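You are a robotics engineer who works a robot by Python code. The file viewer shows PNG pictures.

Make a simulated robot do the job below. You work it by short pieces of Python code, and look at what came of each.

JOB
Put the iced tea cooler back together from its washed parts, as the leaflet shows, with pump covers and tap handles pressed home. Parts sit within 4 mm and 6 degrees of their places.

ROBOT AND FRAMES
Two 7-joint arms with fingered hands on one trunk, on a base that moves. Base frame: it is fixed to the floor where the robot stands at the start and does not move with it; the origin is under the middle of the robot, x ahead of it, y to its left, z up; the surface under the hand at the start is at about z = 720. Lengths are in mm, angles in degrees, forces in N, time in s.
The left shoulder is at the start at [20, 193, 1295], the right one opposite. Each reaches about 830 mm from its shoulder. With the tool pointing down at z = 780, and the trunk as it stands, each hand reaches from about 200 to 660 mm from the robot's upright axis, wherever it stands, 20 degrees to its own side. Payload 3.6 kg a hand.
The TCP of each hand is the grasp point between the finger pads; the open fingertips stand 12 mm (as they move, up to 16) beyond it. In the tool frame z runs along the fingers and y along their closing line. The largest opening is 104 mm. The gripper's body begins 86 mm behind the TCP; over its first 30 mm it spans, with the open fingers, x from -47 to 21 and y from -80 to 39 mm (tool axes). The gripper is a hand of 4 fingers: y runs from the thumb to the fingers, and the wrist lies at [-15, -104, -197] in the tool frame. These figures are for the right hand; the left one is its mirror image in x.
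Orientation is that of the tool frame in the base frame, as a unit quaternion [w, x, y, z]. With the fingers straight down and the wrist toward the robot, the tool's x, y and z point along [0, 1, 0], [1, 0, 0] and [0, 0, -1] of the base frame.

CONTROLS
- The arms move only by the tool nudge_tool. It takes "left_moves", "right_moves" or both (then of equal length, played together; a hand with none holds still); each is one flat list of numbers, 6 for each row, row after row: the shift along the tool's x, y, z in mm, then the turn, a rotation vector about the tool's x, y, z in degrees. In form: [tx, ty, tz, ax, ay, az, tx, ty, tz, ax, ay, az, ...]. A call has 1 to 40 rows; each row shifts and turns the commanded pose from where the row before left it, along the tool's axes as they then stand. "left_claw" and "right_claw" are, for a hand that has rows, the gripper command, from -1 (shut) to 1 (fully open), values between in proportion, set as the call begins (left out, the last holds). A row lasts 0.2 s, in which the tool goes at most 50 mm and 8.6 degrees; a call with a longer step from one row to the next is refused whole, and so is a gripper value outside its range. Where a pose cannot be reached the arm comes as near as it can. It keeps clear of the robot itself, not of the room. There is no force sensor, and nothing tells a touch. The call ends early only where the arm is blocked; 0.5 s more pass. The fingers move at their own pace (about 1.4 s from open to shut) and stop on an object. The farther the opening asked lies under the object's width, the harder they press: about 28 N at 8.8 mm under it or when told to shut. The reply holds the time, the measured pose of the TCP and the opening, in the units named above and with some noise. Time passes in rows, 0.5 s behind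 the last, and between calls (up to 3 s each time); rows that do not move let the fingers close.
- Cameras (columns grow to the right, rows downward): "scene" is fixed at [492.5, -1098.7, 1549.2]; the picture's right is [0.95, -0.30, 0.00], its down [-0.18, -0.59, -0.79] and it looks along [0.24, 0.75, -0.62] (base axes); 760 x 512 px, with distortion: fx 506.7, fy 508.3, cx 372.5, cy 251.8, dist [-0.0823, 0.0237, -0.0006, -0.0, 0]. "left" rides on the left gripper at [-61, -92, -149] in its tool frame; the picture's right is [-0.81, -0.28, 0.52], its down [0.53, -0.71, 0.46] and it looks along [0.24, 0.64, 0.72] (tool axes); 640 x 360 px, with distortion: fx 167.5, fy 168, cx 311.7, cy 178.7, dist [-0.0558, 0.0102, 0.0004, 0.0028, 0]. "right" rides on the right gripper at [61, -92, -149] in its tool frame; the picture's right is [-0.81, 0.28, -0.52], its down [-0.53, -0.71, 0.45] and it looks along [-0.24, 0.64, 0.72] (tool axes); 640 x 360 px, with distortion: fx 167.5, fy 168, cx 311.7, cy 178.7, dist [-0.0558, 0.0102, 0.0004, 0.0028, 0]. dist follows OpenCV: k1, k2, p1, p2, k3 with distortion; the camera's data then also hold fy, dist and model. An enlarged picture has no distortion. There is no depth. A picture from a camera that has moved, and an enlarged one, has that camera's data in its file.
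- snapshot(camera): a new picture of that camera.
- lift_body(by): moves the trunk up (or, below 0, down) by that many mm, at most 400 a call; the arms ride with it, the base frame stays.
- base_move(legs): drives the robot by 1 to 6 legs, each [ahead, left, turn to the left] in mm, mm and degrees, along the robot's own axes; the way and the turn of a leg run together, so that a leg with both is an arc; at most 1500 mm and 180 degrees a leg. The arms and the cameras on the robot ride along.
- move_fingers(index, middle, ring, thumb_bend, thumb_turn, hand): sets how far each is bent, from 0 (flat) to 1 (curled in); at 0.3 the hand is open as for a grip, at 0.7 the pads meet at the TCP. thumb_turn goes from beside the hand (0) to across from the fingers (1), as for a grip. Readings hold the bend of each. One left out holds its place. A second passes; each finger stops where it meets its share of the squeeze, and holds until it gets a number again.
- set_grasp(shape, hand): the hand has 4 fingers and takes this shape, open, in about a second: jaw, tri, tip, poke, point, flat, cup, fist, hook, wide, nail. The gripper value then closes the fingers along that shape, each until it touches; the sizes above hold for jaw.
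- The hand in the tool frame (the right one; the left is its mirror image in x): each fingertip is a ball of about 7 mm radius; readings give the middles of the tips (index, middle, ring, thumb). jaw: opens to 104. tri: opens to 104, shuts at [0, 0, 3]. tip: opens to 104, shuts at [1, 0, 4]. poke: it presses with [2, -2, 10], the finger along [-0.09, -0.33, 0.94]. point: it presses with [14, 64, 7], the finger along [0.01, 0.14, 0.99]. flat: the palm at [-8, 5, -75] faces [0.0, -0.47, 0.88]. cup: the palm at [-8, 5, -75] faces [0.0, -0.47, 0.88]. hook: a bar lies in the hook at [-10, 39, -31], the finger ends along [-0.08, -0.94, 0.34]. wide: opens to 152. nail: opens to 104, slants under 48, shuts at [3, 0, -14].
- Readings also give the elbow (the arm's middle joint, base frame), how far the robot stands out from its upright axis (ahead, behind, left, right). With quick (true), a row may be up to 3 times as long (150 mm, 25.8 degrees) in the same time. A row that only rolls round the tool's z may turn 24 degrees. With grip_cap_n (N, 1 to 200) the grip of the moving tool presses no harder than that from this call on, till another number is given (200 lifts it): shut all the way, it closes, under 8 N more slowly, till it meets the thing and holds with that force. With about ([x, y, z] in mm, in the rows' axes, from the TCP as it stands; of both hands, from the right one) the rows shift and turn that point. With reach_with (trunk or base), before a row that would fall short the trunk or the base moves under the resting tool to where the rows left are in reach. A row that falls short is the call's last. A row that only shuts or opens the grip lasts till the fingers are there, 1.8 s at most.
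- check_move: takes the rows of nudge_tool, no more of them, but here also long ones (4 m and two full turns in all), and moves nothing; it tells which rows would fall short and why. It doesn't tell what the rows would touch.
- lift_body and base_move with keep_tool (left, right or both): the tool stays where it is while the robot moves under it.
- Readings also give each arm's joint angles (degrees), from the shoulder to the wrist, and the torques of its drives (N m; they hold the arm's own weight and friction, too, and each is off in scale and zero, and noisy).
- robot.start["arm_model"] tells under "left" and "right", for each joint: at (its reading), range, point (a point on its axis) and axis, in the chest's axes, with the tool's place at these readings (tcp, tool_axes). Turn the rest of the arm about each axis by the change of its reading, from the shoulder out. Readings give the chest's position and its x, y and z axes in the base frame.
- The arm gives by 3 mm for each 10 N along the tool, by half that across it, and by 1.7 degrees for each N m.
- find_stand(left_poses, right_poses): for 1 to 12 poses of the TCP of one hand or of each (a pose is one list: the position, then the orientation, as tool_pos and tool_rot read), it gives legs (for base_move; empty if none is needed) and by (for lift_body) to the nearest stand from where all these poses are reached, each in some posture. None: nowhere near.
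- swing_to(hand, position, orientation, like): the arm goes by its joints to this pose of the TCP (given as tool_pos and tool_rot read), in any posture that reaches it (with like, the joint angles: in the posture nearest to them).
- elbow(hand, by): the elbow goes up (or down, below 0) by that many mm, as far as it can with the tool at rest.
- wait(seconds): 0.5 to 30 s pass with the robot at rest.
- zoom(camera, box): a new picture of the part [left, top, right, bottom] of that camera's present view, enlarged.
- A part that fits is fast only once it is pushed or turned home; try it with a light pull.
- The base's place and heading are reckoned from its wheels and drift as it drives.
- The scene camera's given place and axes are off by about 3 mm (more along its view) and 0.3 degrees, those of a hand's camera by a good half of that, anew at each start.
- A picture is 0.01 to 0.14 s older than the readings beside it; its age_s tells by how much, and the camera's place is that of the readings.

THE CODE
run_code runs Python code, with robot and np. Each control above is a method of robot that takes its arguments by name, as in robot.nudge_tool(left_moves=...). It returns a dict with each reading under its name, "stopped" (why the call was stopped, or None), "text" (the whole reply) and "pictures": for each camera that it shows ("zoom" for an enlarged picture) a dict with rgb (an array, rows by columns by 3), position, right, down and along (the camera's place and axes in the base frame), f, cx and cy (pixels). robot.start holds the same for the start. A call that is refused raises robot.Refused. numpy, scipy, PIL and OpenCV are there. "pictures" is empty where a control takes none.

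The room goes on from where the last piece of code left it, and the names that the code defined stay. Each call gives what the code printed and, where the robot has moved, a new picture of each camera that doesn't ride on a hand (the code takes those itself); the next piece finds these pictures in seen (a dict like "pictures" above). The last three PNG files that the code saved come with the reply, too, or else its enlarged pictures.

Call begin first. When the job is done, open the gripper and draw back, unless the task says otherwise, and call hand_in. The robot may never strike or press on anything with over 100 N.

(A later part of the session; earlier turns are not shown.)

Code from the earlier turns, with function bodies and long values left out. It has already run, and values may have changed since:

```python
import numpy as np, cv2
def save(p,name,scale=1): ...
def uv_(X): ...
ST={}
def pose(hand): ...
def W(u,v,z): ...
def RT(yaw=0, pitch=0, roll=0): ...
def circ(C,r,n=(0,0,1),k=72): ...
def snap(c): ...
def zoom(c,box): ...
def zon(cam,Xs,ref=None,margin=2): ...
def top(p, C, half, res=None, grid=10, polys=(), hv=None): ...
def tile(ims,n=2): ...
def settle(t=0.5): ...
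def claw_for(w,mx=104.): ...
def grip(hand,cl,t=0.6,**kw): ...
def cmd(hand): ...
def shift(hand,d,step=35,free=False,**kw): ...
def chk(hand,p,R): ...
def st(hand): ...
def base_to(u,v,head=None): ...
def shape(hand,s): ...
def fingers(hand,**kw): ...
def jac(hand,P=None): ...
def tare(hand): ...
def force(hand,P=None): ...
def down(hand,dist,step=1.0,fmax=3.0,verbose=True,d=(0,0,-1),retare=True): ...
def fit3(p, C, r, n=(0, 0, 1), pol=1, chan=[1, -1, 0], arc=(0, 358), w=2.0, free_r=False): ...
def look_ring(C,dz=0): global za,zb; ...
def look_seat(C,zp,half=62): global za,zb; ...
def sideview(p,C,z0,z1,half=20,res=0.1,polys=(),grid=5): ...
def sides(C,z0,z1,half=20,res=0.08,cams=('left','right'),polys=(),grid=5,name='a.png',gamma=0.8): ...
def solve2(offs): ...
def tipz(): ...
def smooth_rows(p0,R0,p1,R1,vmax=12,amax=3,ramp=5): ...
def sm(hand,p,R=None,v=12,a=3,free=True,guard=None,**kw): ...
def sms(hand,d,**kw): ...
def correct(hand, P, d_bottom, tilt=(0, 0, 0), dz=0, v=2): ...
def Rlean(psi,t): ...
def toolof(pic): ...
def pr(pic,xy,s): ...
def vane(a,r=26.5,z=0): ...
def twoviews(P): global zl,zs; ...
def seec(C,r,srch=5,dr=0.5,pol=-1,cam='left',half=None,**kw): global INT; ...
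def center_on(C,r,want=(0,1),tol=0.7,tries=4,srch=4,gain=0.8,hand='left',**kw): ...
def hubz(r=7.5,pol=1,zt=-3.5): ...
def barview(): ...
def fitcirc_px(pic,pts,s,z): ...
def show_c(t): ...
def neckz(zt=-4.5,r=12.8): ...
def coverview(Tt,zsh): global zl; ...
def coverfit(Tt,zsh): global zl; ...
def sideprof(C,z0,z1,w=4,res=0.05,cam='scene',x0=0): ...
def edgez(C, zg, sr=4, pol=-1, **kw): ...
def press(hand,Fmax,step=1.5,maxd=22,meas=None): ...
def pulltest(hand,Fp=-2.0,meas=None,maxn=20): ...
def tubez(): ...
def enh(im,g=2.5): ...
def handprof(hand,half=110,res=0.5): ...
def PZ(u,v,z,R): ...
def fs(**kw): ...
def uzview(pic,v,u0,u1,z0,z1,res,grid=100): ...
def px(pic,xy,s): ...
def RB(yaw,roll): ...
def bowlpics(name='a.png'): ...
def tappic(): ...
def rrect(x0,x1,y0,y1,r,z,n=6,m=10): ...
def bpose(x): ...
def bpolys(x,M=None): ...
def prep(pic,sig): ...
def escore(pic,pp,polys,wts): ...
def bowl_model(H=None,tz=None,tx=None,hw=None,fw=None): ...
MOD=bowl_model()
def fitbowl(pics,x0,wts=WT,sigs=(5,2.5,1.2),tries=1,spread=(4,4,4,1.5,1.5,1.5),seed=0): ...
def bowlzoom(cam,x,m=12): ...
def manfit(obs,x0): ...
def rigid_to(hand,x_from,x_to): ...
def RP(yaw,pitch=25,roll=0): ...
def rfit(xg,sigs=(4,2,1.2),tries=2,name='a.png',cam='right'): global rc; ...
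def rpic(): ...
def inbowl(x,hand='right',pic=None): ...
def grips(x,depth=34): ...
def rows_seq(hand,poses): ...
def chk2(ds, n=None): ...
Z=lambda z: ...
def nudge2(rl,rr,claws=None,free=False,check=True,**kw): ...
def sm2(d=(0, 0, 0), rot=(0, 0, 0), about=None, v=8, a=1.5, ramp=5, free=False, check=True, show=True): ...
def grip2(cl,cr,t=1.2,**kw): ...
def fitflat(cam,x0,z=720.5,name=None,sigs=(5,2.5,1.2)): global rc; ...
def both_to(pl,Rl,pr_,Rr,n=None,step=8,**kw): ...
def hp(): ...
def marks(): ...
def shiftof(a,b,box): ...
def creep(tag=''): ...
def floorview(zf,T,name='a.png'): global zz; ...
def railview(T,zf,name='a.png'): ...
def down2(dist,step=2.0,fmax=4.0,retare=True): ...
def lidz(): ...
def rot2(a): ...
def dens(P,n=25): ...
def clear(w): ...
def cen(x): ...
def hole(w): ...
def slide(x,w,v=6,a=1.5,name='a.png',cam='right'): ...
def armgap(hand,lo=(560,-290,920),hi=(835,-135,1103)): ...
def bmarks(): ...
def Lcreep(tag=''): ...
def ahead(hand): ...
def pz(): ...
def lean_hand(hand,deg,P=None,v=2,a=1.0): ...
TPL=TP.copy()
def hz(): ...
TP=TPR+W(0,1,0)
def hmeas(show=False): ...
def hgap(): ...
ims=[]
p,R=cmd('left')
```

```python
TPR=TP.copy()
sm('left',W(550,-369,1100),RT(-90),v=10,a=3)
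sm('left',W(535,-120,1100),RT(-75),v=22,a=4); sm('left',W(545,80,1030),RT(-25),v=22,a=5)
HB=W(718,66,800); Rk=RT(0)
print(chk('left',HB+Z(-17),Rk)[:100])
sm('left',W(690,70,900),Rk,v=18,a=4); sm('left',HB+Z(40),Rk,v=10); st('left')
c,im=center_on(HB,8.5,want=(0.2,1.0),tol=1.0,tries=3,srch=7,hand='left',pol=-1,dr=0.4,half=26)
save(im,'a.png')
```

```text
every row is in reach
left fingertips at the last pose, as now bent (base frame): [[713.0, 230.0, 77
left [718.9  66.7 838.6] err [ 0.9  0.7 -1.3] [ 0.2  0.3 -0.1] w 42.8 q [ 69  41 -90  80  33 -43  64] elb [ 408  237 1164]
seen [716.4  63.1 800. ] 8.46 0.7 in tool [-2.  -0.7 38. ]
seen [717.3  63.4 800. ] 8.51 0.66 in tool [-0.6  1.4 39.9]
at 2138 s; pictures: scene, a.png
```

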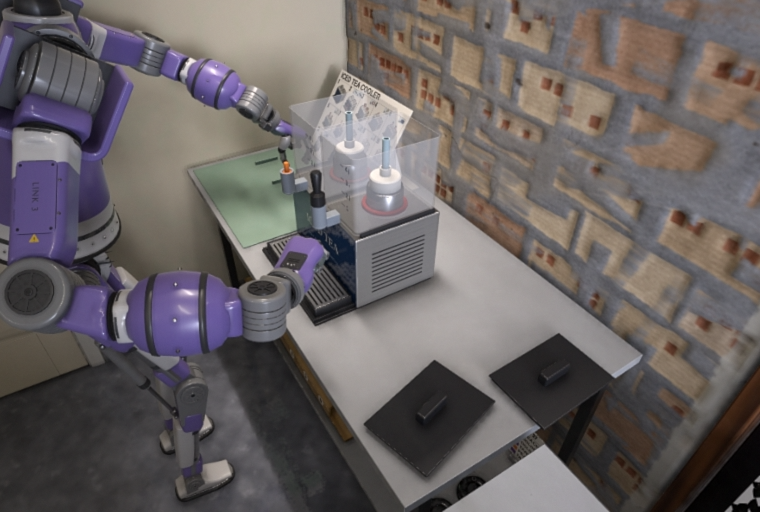

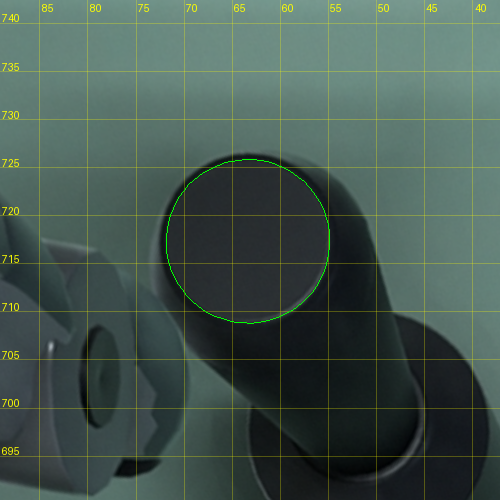

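```python
p,R=cmd('left'); sm('left',np.r_[p[:2],803],R,v=6)
c,im2=center_on(c,8.5,want=(0.2,1.0),tol=0.7,tries=3,srch=3,hand='left',pol=-1,dr=0.4,half=24)
HB=np.r_[c[:2],800]
p,R=cmd('left'); sm('left',np.r_[p[:2],784],R,v=3); st('left')
grip('left',claw_for(28),0.6,grip_cap_n=9); grip('left',-1,1.4,grip_cap_n=9)
i0=hz()
p,R=cmd('left'); sm('left',p+Z(6),R,v=2); settle(1.0); st('left'); i1=hz()
sides(HB,718,815,half=26,res=0.13,cams=('left','right'),name='c.png',gamma=0.55)
settle(2.0); i2=hz(); save(tile([i0,i1,i2],3),'a.png'); print(ST['left_gripper_width'],ST['left_fingertips'])
```

```text
seen [717.5  65.4 800. ] 8.47 0.42 in tool [0.3 0.9 2.6]
left [715.7  64.9 783.6] err [-1.   0.6 -0.4] [ 0.1  0.1 -0.1] w 42.8 q [ 64  36 -90  69  28 -36  67] elb [ 405  211 1137]
grip 28.4 [[-8.7, 21.3, 4.0], [9.0, 20.9, 3.9], [25.4, -7.3, -54.7], [0.1, -21.7, 2.9]]
grip 14.9 [[-8.6, 14.6, 3.2], [9.1, 14.5, 3.2], [25.0, -4.2, -65.5], [0.1, -15.5, 3.5]]
left [716.2  65.3 789.1] err [-0.4  0.9 -0.8] [ 0.1  0.1 -0.1] w 13.8 q [ 65  36 -90  70  29 -37  66] elb [ 405  215 1138]
15.0 [[-8.6, 14.6, 3.2], [9.6, 12.9, 3.0], [25.0, -4.2, -65.5], [0.5, -13.7, 2.9]]
at 2153 s; pictures: scene, c.png, a.png
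```

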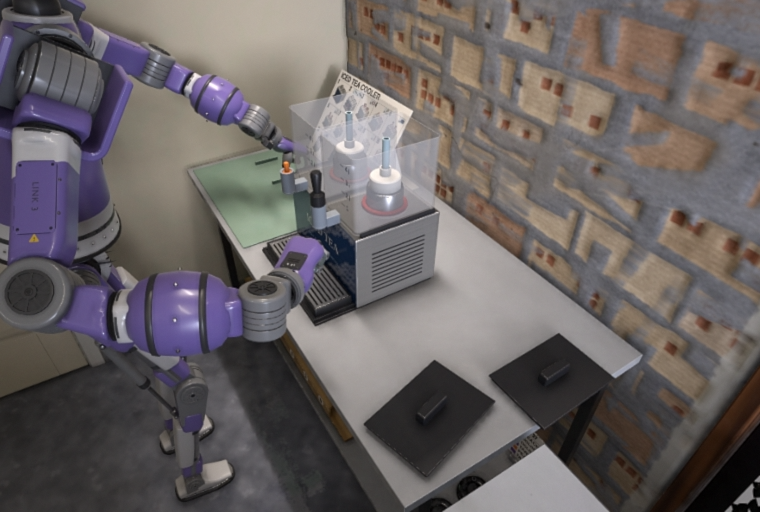

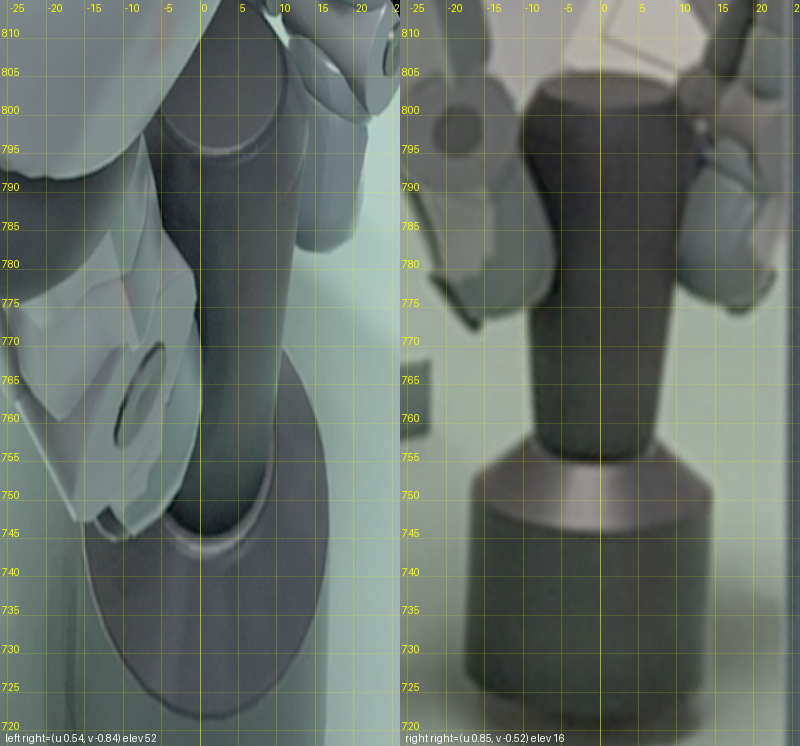

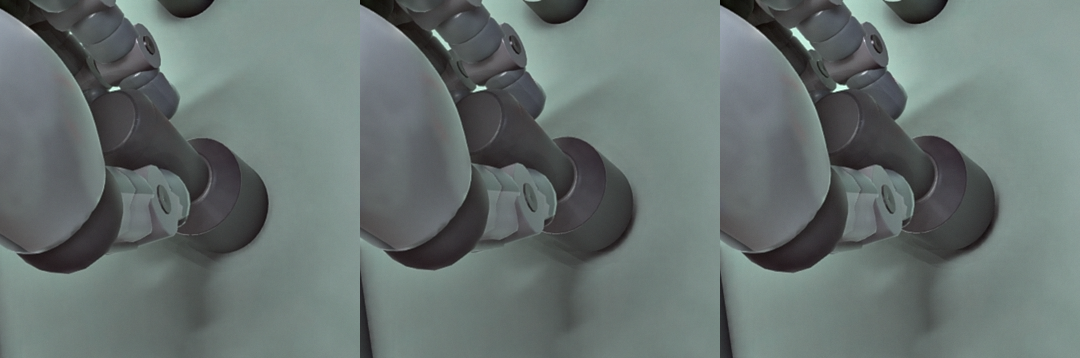

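```python
p,R=cmd('left'); sm('left',p+W(-15,0,100),R,v=10); ims=[hz()]
for p_,R_ in [(W(560,60,1030),RT(-30)),(W(535,-80,1100),RT(-70)),(W(555,-210,1100),RT(-90))]:
    t=chk('left',p_,R_); assert 'every row' in t,t
    sm('left',p_,R_,v=13,a=3); st('left'); ims.append(hz())
save(tile(ims,4),'c.png'); print(ST['left_gripper_width'],ST['left_fingertips'])
TP=TPL.copy()
sm('left',np.r_[TP[:2],1072],RT(-90),v=5); st('left')
sides(TP,965,1075,half=24,res=0.125,cams=('left','right','scene'),name='a.png',gamma=0.6)
```

```text
left [ 560.5   58.8 1030. ] err [ 0.5 -1.1  0. ] [-0.  -0.   0.1] w 14.3 q [ 84  75 -87 131  58 -51  35] elb [ 298  345 1266]
left [ 535.6  -79.2 1101.5] err [0.6 0.7 1.4] [ 0.2 -0.2 -0. ] w 14.1 q [ 98  54 -86 126  88 -56   3] elb [ 399  288 1291]
left [ 555.2 -210.7 1099.3] err [ 0.2 -0.7 -0.6] [-0.1 -0.3  0.3] w 13.7 q [ 96  27 -84 106  95 -58 -14] elb [ 485  170 1276]
13.7 [[-8.5, 13.4, 4.4], [9.6, 12.1, 3.1], [25.0, -4.2, -65.5], [0.2, -14.7, 3.3]]
left [ 577.  -211.9 1073.5] err [-0.6 -1.1  1.4] [-0.1 -0.3  0.3] w 13.7 q [ 94  26 -86 100  95 -56 -19] elb [ 482  163 1262]
at 2171 s; pictures: scene, c.png, a.png
```

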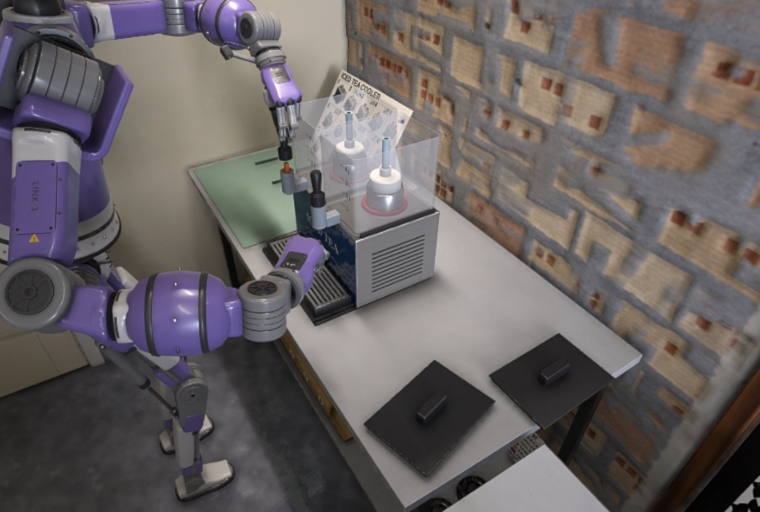

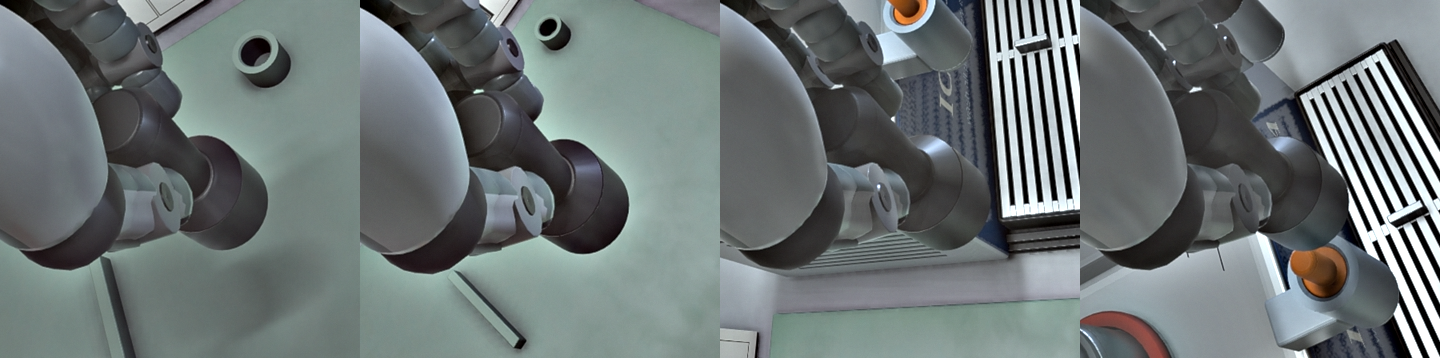

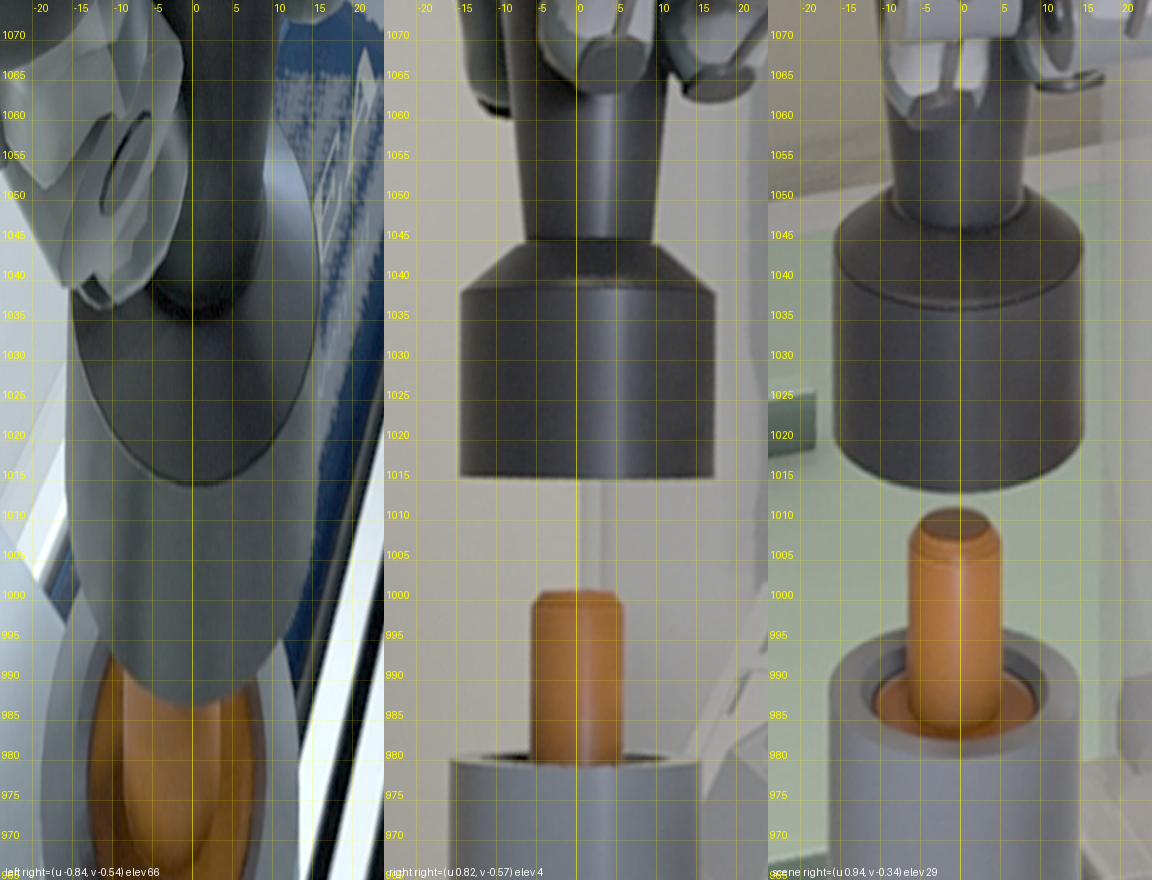

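```python
d=solve2({'left':2.35,'right':1.3,'scene':0.4}); print(uv_(d))
correct('left',np.r_[TP[:2],1015],d,(0,0,0),dz=-11.5,v=3); st('left')
sides(TP,965,1050,half=24,res=0.11,cams=('left','right','scene'),name='a.png',gamma=0.6)
```

```text
[-0.7 -3.2  0. ]
left [ 578.8 -208.  1061.3] err [ 0.5 -0.4  0.7] [-0.1 -0.3  0.3] w 13.7 q [ 93  26 -87 100  94 -56 -20] elb [ 479  165 1256]
at 2173 s; pictures: scene, a.png
```

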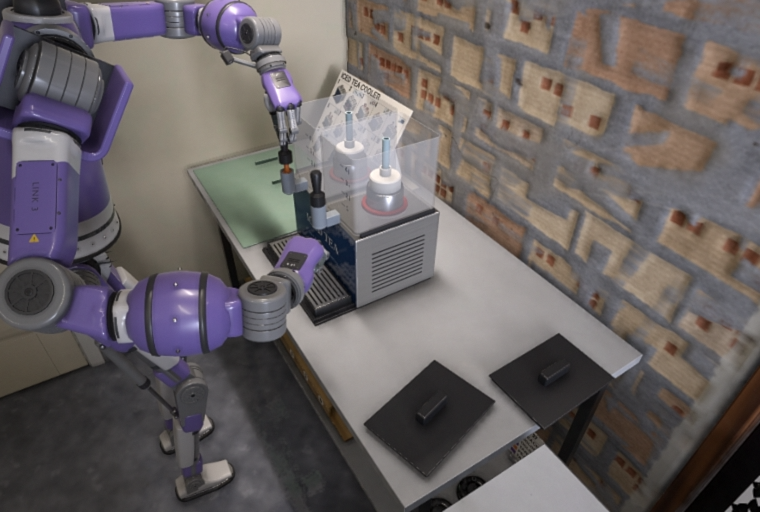

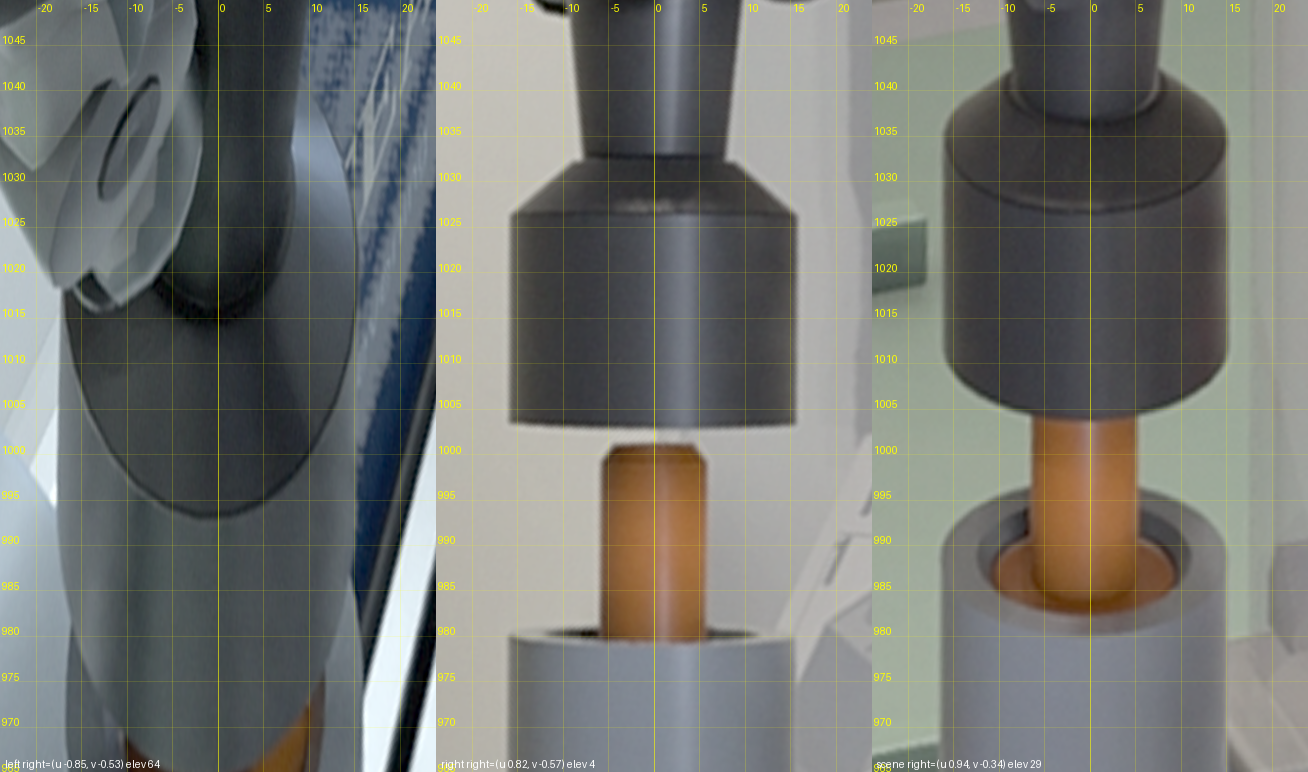

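```python
d=solve2({'left':-1.0,'right':-0.1,'scene':0.2}); print(uv_(d))
shift('left',-d*0.7,step=0.5,check=False)
tare('left')
for k in range(10):
    shift('left',Z(-2),step=1,check=False); F=force('left'); print('cmd %.1f z %.1f'%(cmd('left')[0][2],pose('left')[0][2]),uv_(F),np.array(hmeas()),ST['left_gripper_width'])
    if F[2]>3: break
else:
    ims=[]
    for k in range(12):
        shift('left',Z(-1),step=0.5,check=False); F=force('left'); print('cmd %.1f z %.1f'%(cmd('left')[0][2],pose('left')[0][2]),uv_(F),np.array(hmeas()),ST['left_gripper_width']); ims.append(hgap())
        if F[2]>6.8: break
    save(tile(ims,3),'a.png')
sides(TP,965,1050,half=24,res=0.13,cams=('left','right','scene'),name='b.png',gamma=0.6)
```

```text
[0.6 1.  0. ]
cmd 1058.6 z 1059.0 [-0.1  0.2  0.3] [1000.7 1000.5] 13.7
cmd 1056.6 z 1058.2 [-0.4  1.   1.3] [999.5 999.3] 13.7
cmd 1054.6 z 1055.9 [ 0.4 -0.4 -0.4] [996.6 996.3] 13.7
cmd 1052.6 z 1053.1 [-0.2  0.6  0.9] [994.6 994.4] 13.7
cmd 1050.6 z 1050.3 [-0.2  0.8  0.9] [992.2 992. ] 13.7
cmd 1048.6 z 1048.3 [-0.2  0.5  0.5] [990.8 990.7] 13.7
cmd 1046.6 z 1047.1 [-0.3  0.8  0.9] [988.9 988.8] 13.7
cmd 1044.6 z 1044.4 [ 0.3 -0.1  0.1] [986.8 986.5] 13.7
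cmd 1042.6 z 1043.2 [-0.3  0.6  0.8] [985.  984.7] 13.7
cmd 1040.6 z 1040.8 [-0.3  0.7  0.9] [982.7 982.4] 13.7
cmd 1039.6 z 1039.3 [-0.2  0.7  0.7] [981.8 981.5] 13.7
cmd 1038.6 z 1039.3 [0.1 0.  0.3] [981.2 981.1] 13.7
cmd 1037.6 z 1038.8 [-0.3  0.8  1. ] [979.6 979.3] 13.7
cmd 1036.6 z 1037.1 [0.2 0.3 1.8] [979.5 979.2] 13.7
cmd 1035.6 z 1036.8 [-0.2  1.3  3.6] [979.7 979.3] 13.7
cmd 1034.6 z 1037.6 [-0.1  1.8  7. ] [979.8 979.6] 13.8
at 2184 s; pictures: scene, a.png, b.png
```

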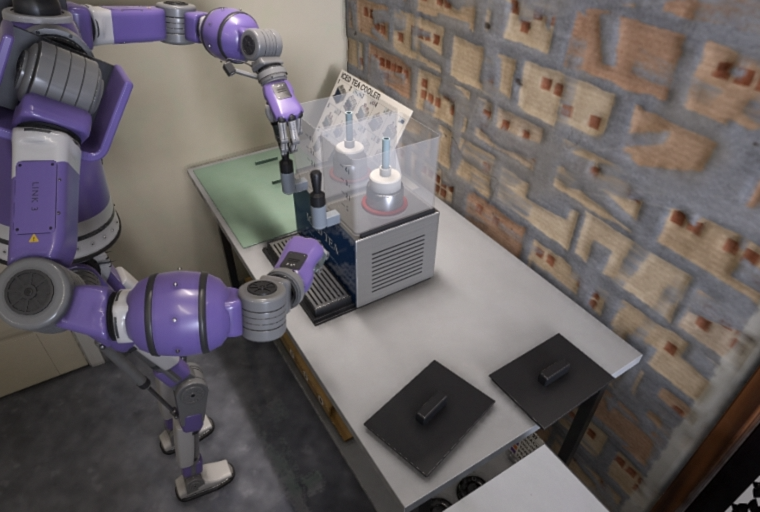

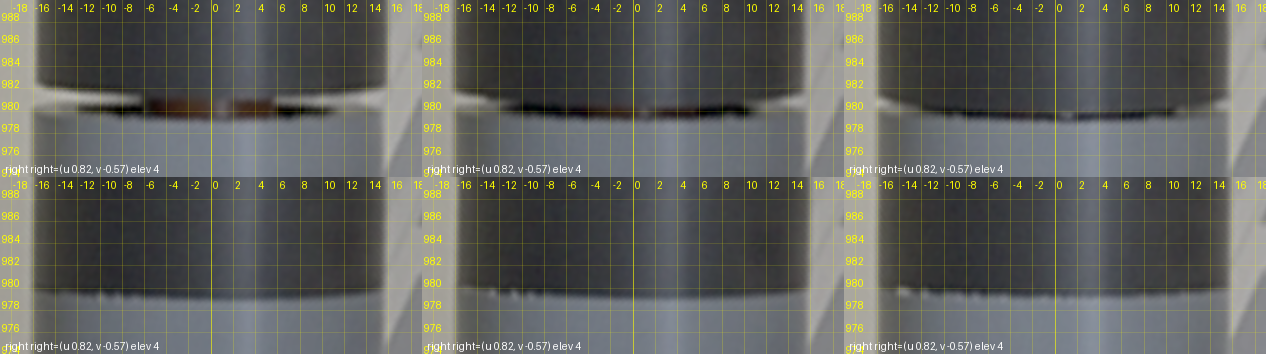

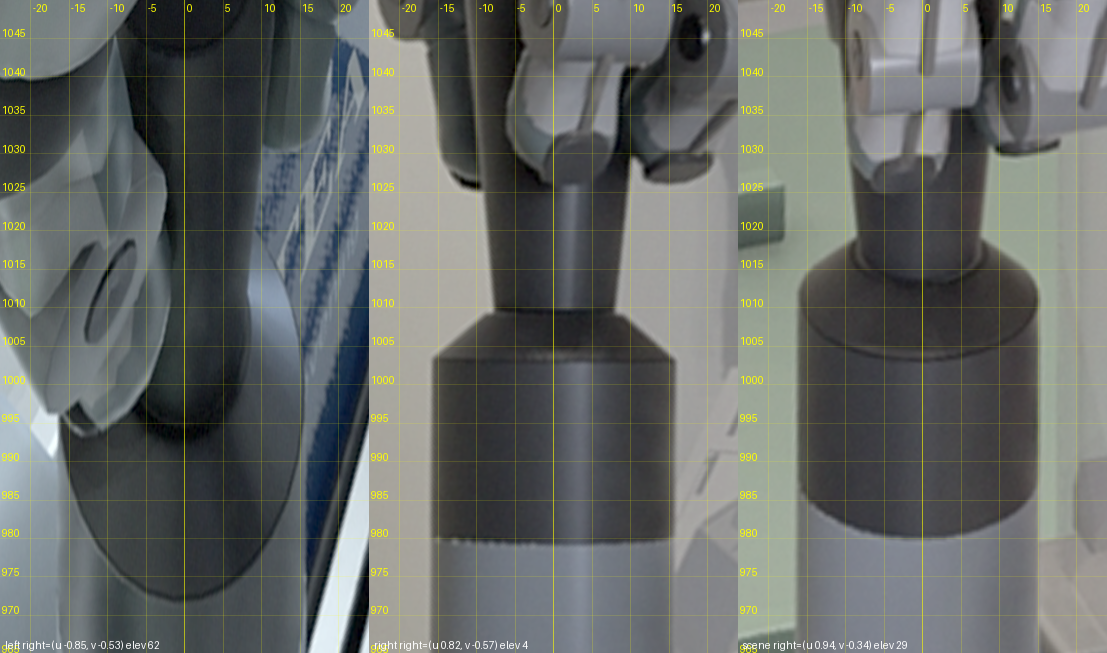

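```python
shift('left',Z(-0.8),step=0.4,check=False); F=force('left'); print('cmd %.1f z %.1f'%(cmd('left')[0][2],pose('left')[0][2]),uv_(F),np.array(hmeas()))
ims=[]
for k in range(13):
    F=force('left'); s=1.0 if F[2]>2 else 0.6
    shift('left',Z(s),step=s/2,check=False); F=force('left'); h=hmeas(); print('cmd %.1f z %.1f'%(cmd('left')[0][2],pose('left')[0][2]),uv_(F),np.array(h),ST['left_gripper_width']); ims.append(hgap())
    if F[2]<-2.6 or min(h)>980.0: break
save(tile(ims,3),'a.png')
```

```text
cmd 1033.8 z 1037.5 [0.6 2.5 7.6] [979.6 979.4]
cmd 1034.8 z 1037.6 [0.3 1.8 5.7] [979.8 979.4] 13.8
cmd 1035.8 z 1037.8 [0.5 1.9 4.2] [979.7 979.3] 13.7
cmd 1036.8 z 1038.1 [1.1 1.  1.2] [979.7 979.4] 13.6
cmd 1037.4 z 1037.9 [ 1.  -0.1  0.4] [979.6 979.4] 13.4
cmd 1038.0 z 1037.9 [0.5 0.6 0.6] [979.6 979.3] 13.4
cmd 1038.6 z 1038.2 [ 0.   0.6 -1.5] [979.7 979.4] 13.4
cmd 1039.2 z 1039.4 [ 1.2 -0.9 -4.3] [980.1 979.8] 13.9
at 2188 s; pictures: scene, a.png
```

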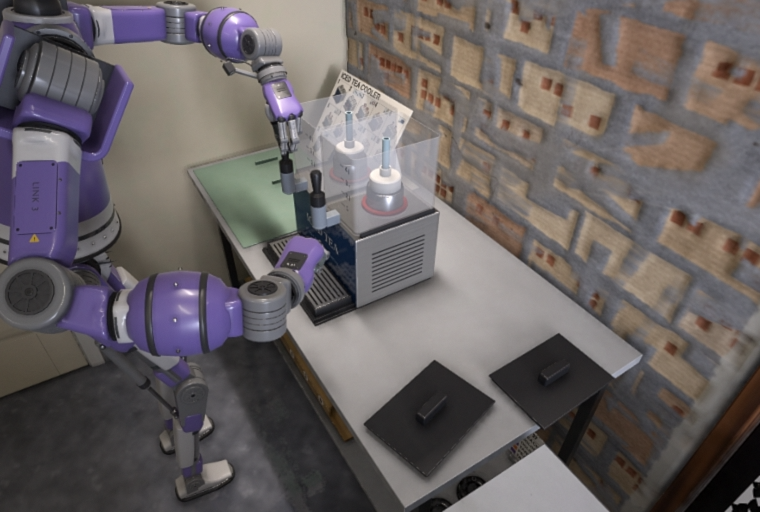

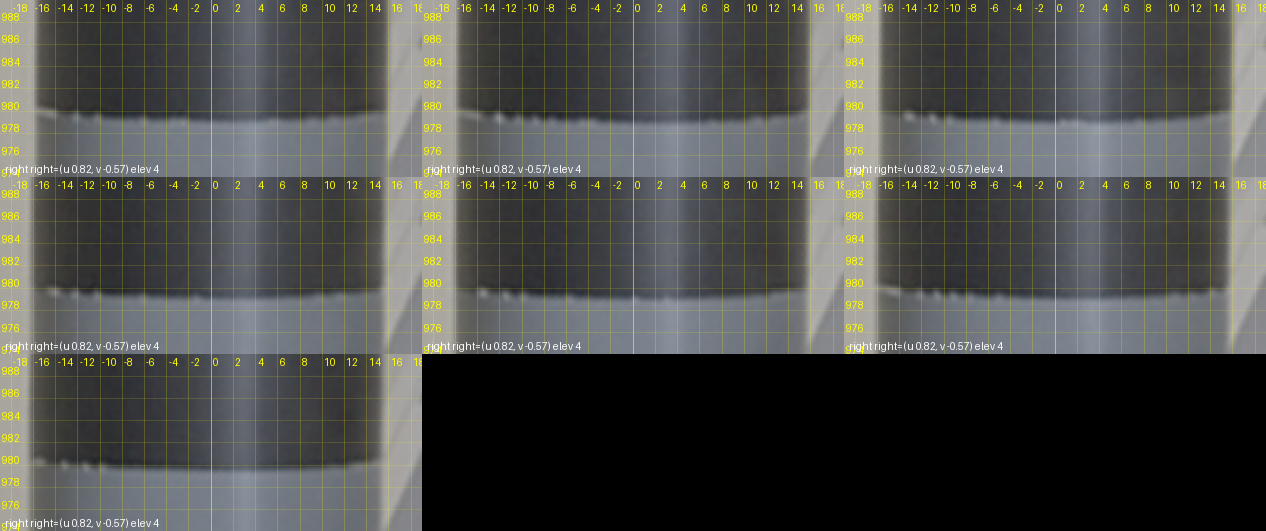

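```python
for k in range(9):
    shift('left',Z(-0.8),step=0.4,check=False); F=force('left'); print('cmd %.1f z %.1f'%(cmd('left')[0][2],pose('left')[0][2]),uv_(F),np.array(hmeas()))
    if F[2]>6: break
shift('left',Z(2.2),step=0.6,check=False)
grip('left',claw_for(26),0.6); grip('left',claw_for(44),0.6)
p,R=cmd('left'); sm('left',p+Z(55),R,v=6)
sides(TP,960,1070,half=24,res=0.14,cams=('left','right','scene'),name='a.png',gamma=0.6)
z=zoom('scene',[260,80,460,260]); save(z['rgb'],'b.png',1.5)
```

```text
cmd 1038.4 z 1039.0 [ 0.6 -0.4 -2.1] [979.8 979.6]
cmd 1037.6 z 1038.9 [ 0.6 -0.2 -0.6] [979.6 979.4]
cmd 1036.8 z 1038.0 [0.1 0.2 0.4] [979.6 979.5]
cmd 1036.0 z 1037.6 [0.9 0.4 3.5] [979.6 979.5]
cmd 1035.2 z 1038.1 [0.1 0.7 5.7] [979.7 979.5]
cmd 1034.4 z 1038.1 [0.2 1.  6. ] [979.5 979.4]
grip 24.3 [[-9.1, 20.5, 4.3], [7.7, 20.5, 3.9], [25.0, -6.7, -56.3], [0.2, -21.1, 2.5]]
grip 41.4 [[-9.1, 29.3, 3.9], [8.0, 29.4, 3.4], [25.0, -6.7, -56.3], [-0.4, -29.1, 2.9]]
at 2200 s; pictures: scene, a.png, b.png
```

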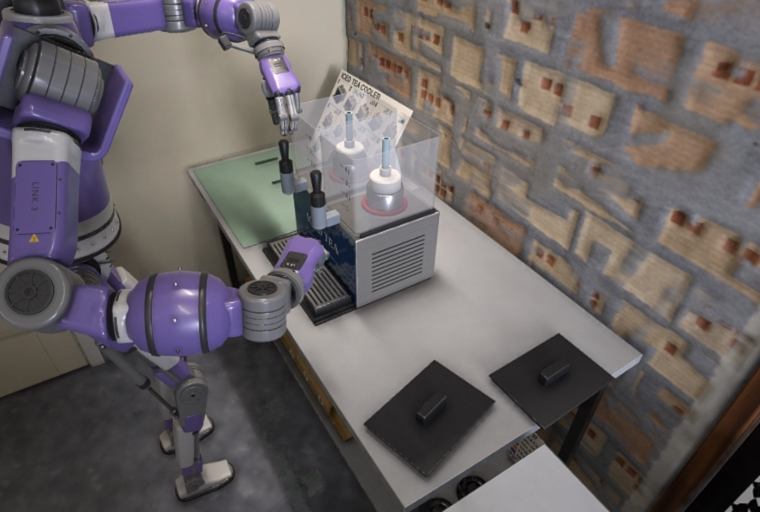

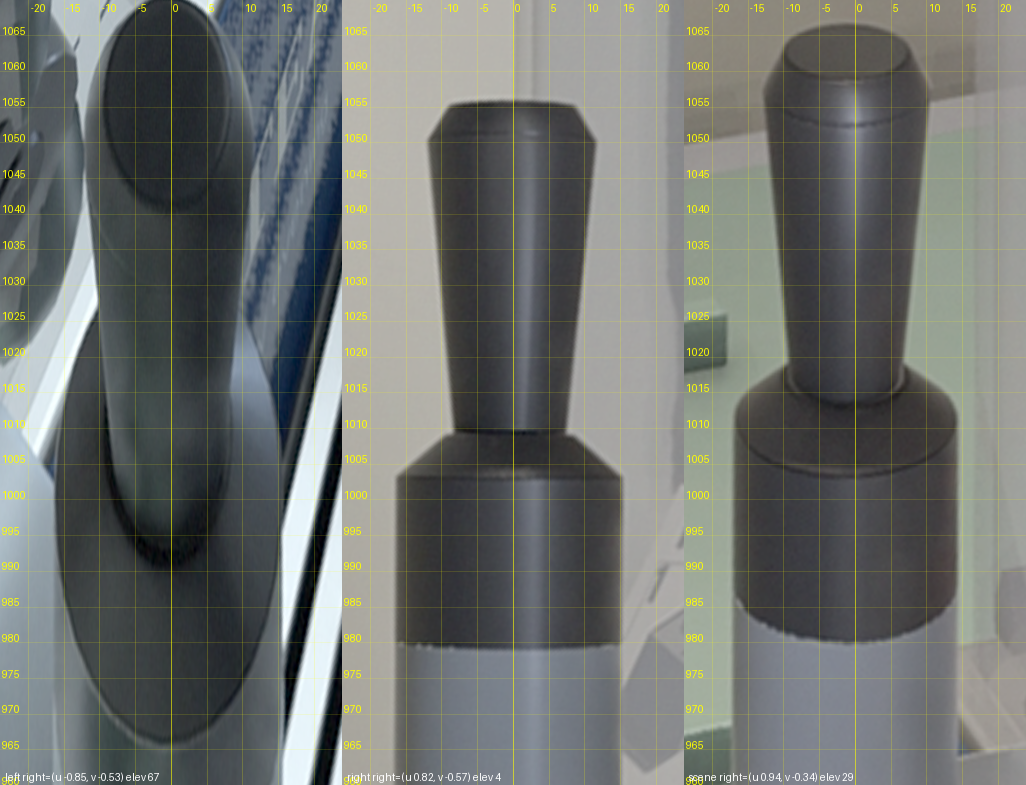

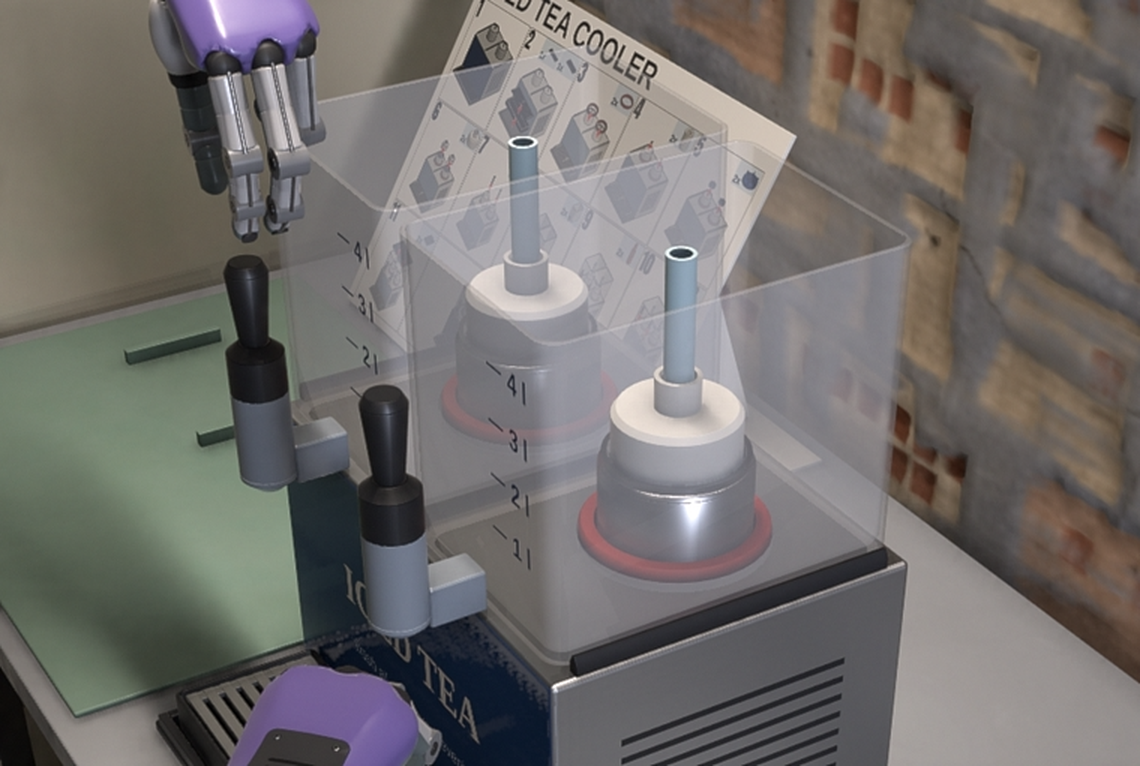

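```python
sm('left',W(560,-209,1130),RT(-90),v=10)
for p_,R_ in [(W(540,-620,1080),RT(38,15)),(W(580,-680,1050),RT(50))]:
    t=chk('right',p_,R_)
    if 'every row' not in t: print(t[:300]); break
    sm('right',p_,R_,v=18,a=4); st('right')
t=chk('left',W(720,-270,1180),RT(-60)); print(t[:200])
sm('left',W(620,-230,1180),RT(-75),v=15); sm('left',W(760,-280,1180),RT(-60),v=15); st('left')
a=snap('left'); save(enh(a['rgb'],1.3),'a.png',2)
```

```text
right [ 538.8 -622.7 1081.2] err [-1.  -2.2  1. ] [-0.1 -0.1  0.2] w 11.2 q [ 142  106 -129   91  123  -61  -62] elb [ 154 -637 1243]
right [ 579.3 -679.5 1050.8] err [-0.6  0.4  0.7] [ 0.2 -0.1 -0.1] w 11.2 q [ 116   80 -121   59  139  -70  -83] elb [ 275 -635 1302]
every row is in reach
left fingertips at the last pose, as now bent (base frame): [[776.0, -122.0, 1176.0], [789.0, -110.0, 1176.0], [776.0, -73.0, 1236.0], [742.0, -73.0, 1177.0]]
left [ 759.7 -279.5 1180.1] err [-0.3  0.5  0.1] [ 0.1  0.  -0.3] w 41.4 q [106  -5 -80  39  96 -64 -17] elb [ 499   -3 1329]
at 2214 s; pictures: scene, a.png
```

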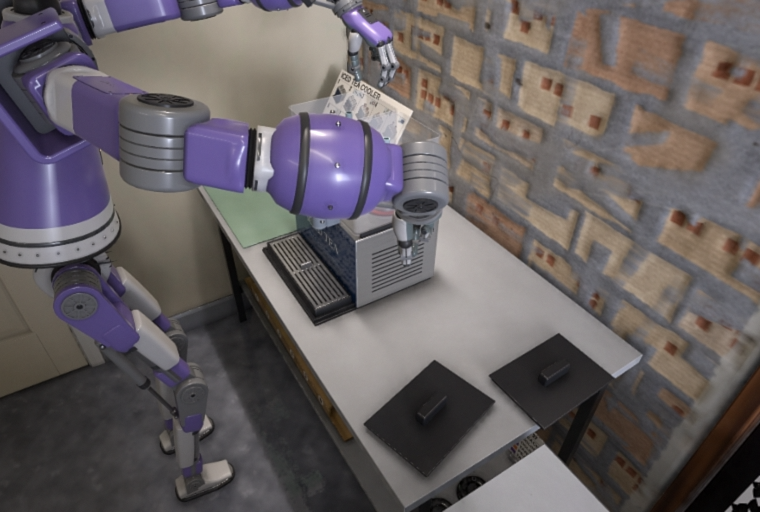

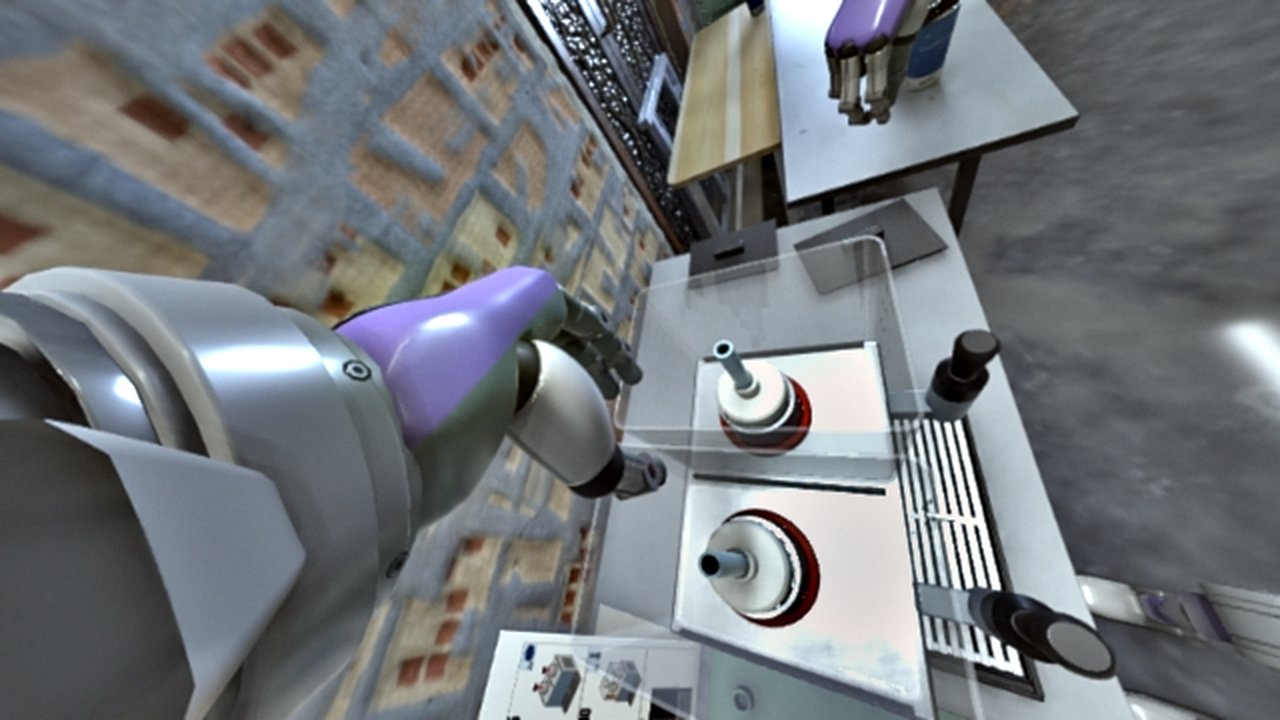

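```python
print(MOD.keys())
ref=snap('left')
P=np.array([W(u,v,z_) for u in (550,845) for v in (-460,-120) for z_ in (921,1102)])
zz=zon('left',np.array([W(u,v,921) for u in (600,845) for v in (-460,-120)]),ref); zz['rgb']=enh(zz['rgb'],1.3)
save(top(zz,W(727,-290,921),130,0.3,10,hv=180),'a.png')
z1=zon('left',np.array([W(u,v,1102) for u in (600,845) for v in (-460,-120)]),ref); z1['rgb']=enh(z1['rgb'],1.8)
save(top(z1,W(727,-290,1101.5),130,0.3,10,hv=180),'b.png')
```

```text
dict_keys(['rim', 'floor', 'hole', 'tap', 'bore'])
at 2214 s; pictures: a.png, b.png
```

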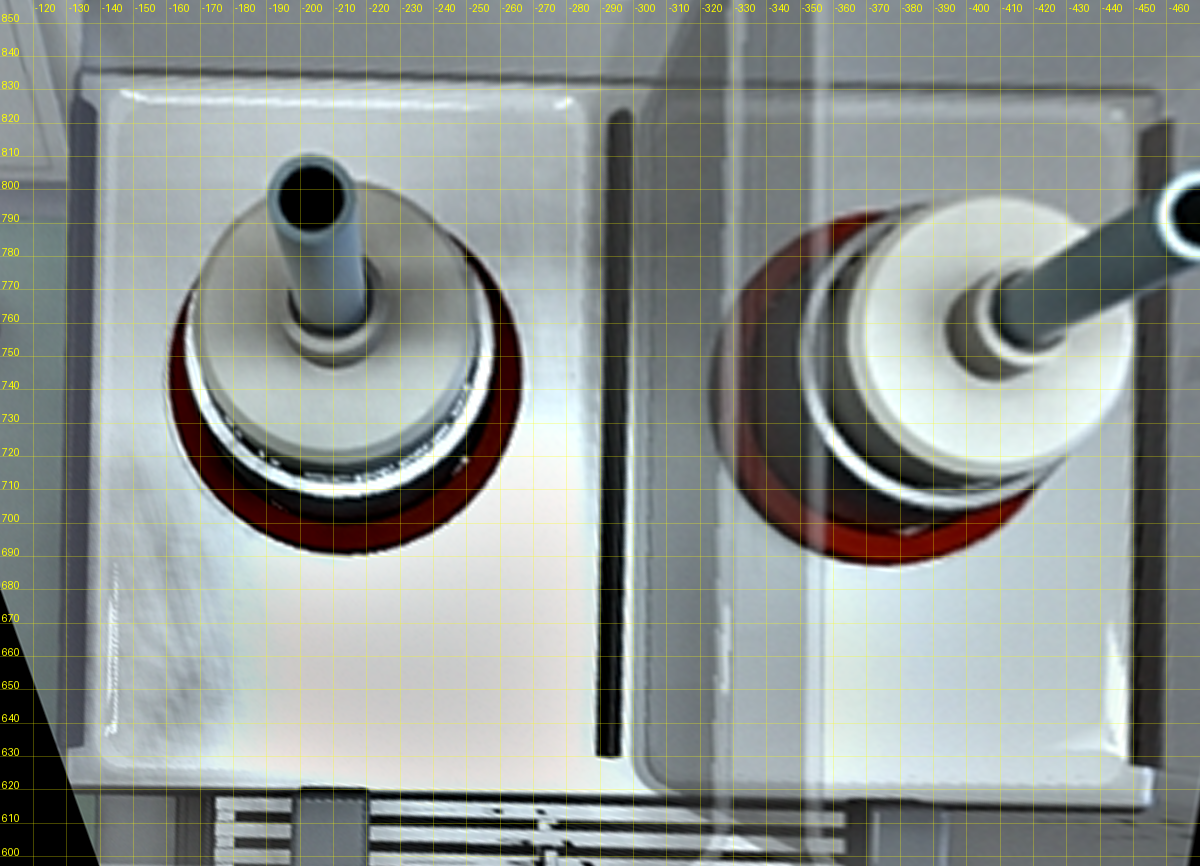

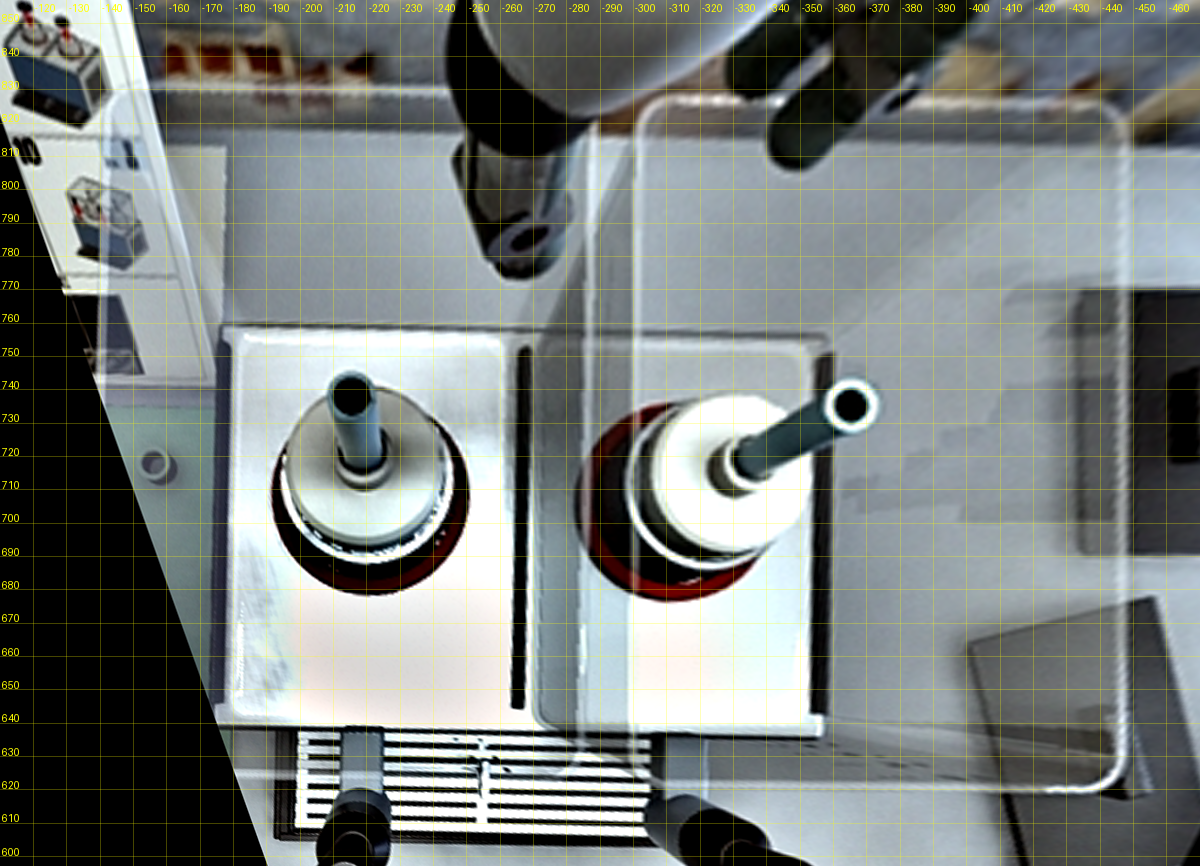

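```python
sm('left',W(620,-60,1200),RT(-30),v=20,a=4); sm('left',W(540,250,1200),RT(10),v=22,a=4); st('left')
sm('right',W(560,-590,1000),RT(55),v=15,a=4); st('right'); print(ST['stands out'])
base_to(280,-430); print(ST['stopped']); st('left'); st('right')
print(chk('right',W(597,-770,850),RT(104)))
```

```text
left [ 538.4  250.8 1199.1] err [-1.4  0.8 -0.8] [-0.2 -0.1 -0.1] w 41.4 q [117  96 -84 125  78 -80  40] elb [ 188  364 1298]
right [ 561.4 -591.  1000.9] err [ 1.2 -0.9  0.8] [ 0.1 -0.2  0.1] w 11.2 q [ 112   85 -120   83  132  -55  -76] elb [ 240 -644 1295]
[444.0, 260.0, 570.0, 625.0]
base [ 275.1 -426.7] 13.2
None
left [ 645.2  -38.9 1198.9] err [-1.4  0.5 -0.8] [-0.1 -0.1 -0.1] w 41.4 q [117  96 -84 126  78 -80  40] elb [ 294   78 1299]
right [ 662.5 -879.4 1000.8] err [ 1.2 -0.9  0.8] [ 0.1 -0.2  0.1] w 11.2 q [ 112   85 -120   83  132  -55  -76] elb [ 345 -927 1294]
every row is in reach
right fingertips at the last pose, as now bent (base frame): [[748.0, -602.0, 847.0], [764.0, -594.0, 847.0], [787.0, -603.0, 906.0], [767.0, -619.0, 848.0]]
at 2229 s; pictures: scene
```

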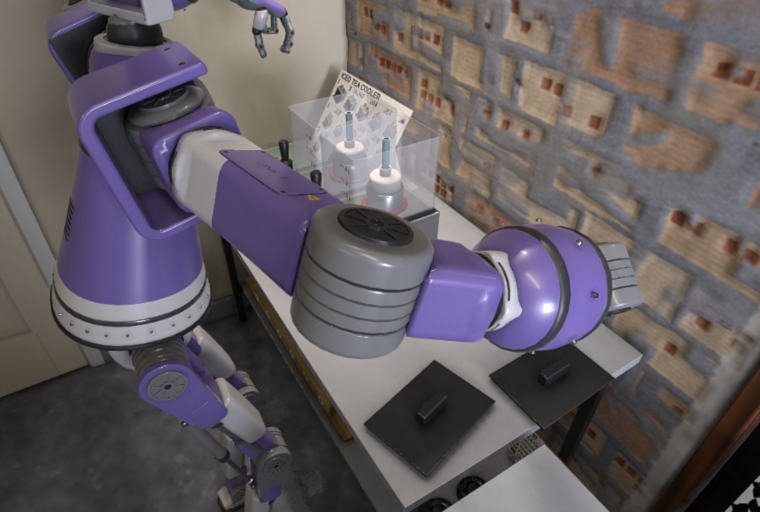

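```python
grip('right',claw_for(50),0.6,grip_cap_n=12)
sm('right',W(597,-770,850),RT(104),v=15,a=4); st('right')
r=snap('right')
zz=zon('right',np.array([W(597+a,-770+b,735) for a in(-125,125) for b in(-105,105)]),r); zz['rgb']=enh(zz['rgb'],1.5)
save(zz['rgb'],'a.png',1.5)
save(top(zz,W(597,-770,735),135,0.3,10),'b.png')
print(chk('right',W(597,-770,753),RT(104))[:200])
```

```text
grip 49.7 [[9.2, 31.9, 5.3], [-9.7, 31.4, 3.1], [-25.1, -7.0, -54.9], [0.1, -32.8, 3.1]]
right [ 601.  -771.7  850.7] err [ 3.  -1.3  0.5] [ 0.2 -0.2  0. ] w 49.7 q [  83   67 -116   81  136  -56 -119] elb [ 426 -896 1244]
every row is in reach
right fingertips at the last pose, as now bent (base frame): [[738.0, -584.0, 750.0], [754.0, -576.0, 750.0], [786.0, -603.0, 809.0], [776.0, -637.0, 751.0]]
at 2234 s; pictures: scene, a.png, b.png
```

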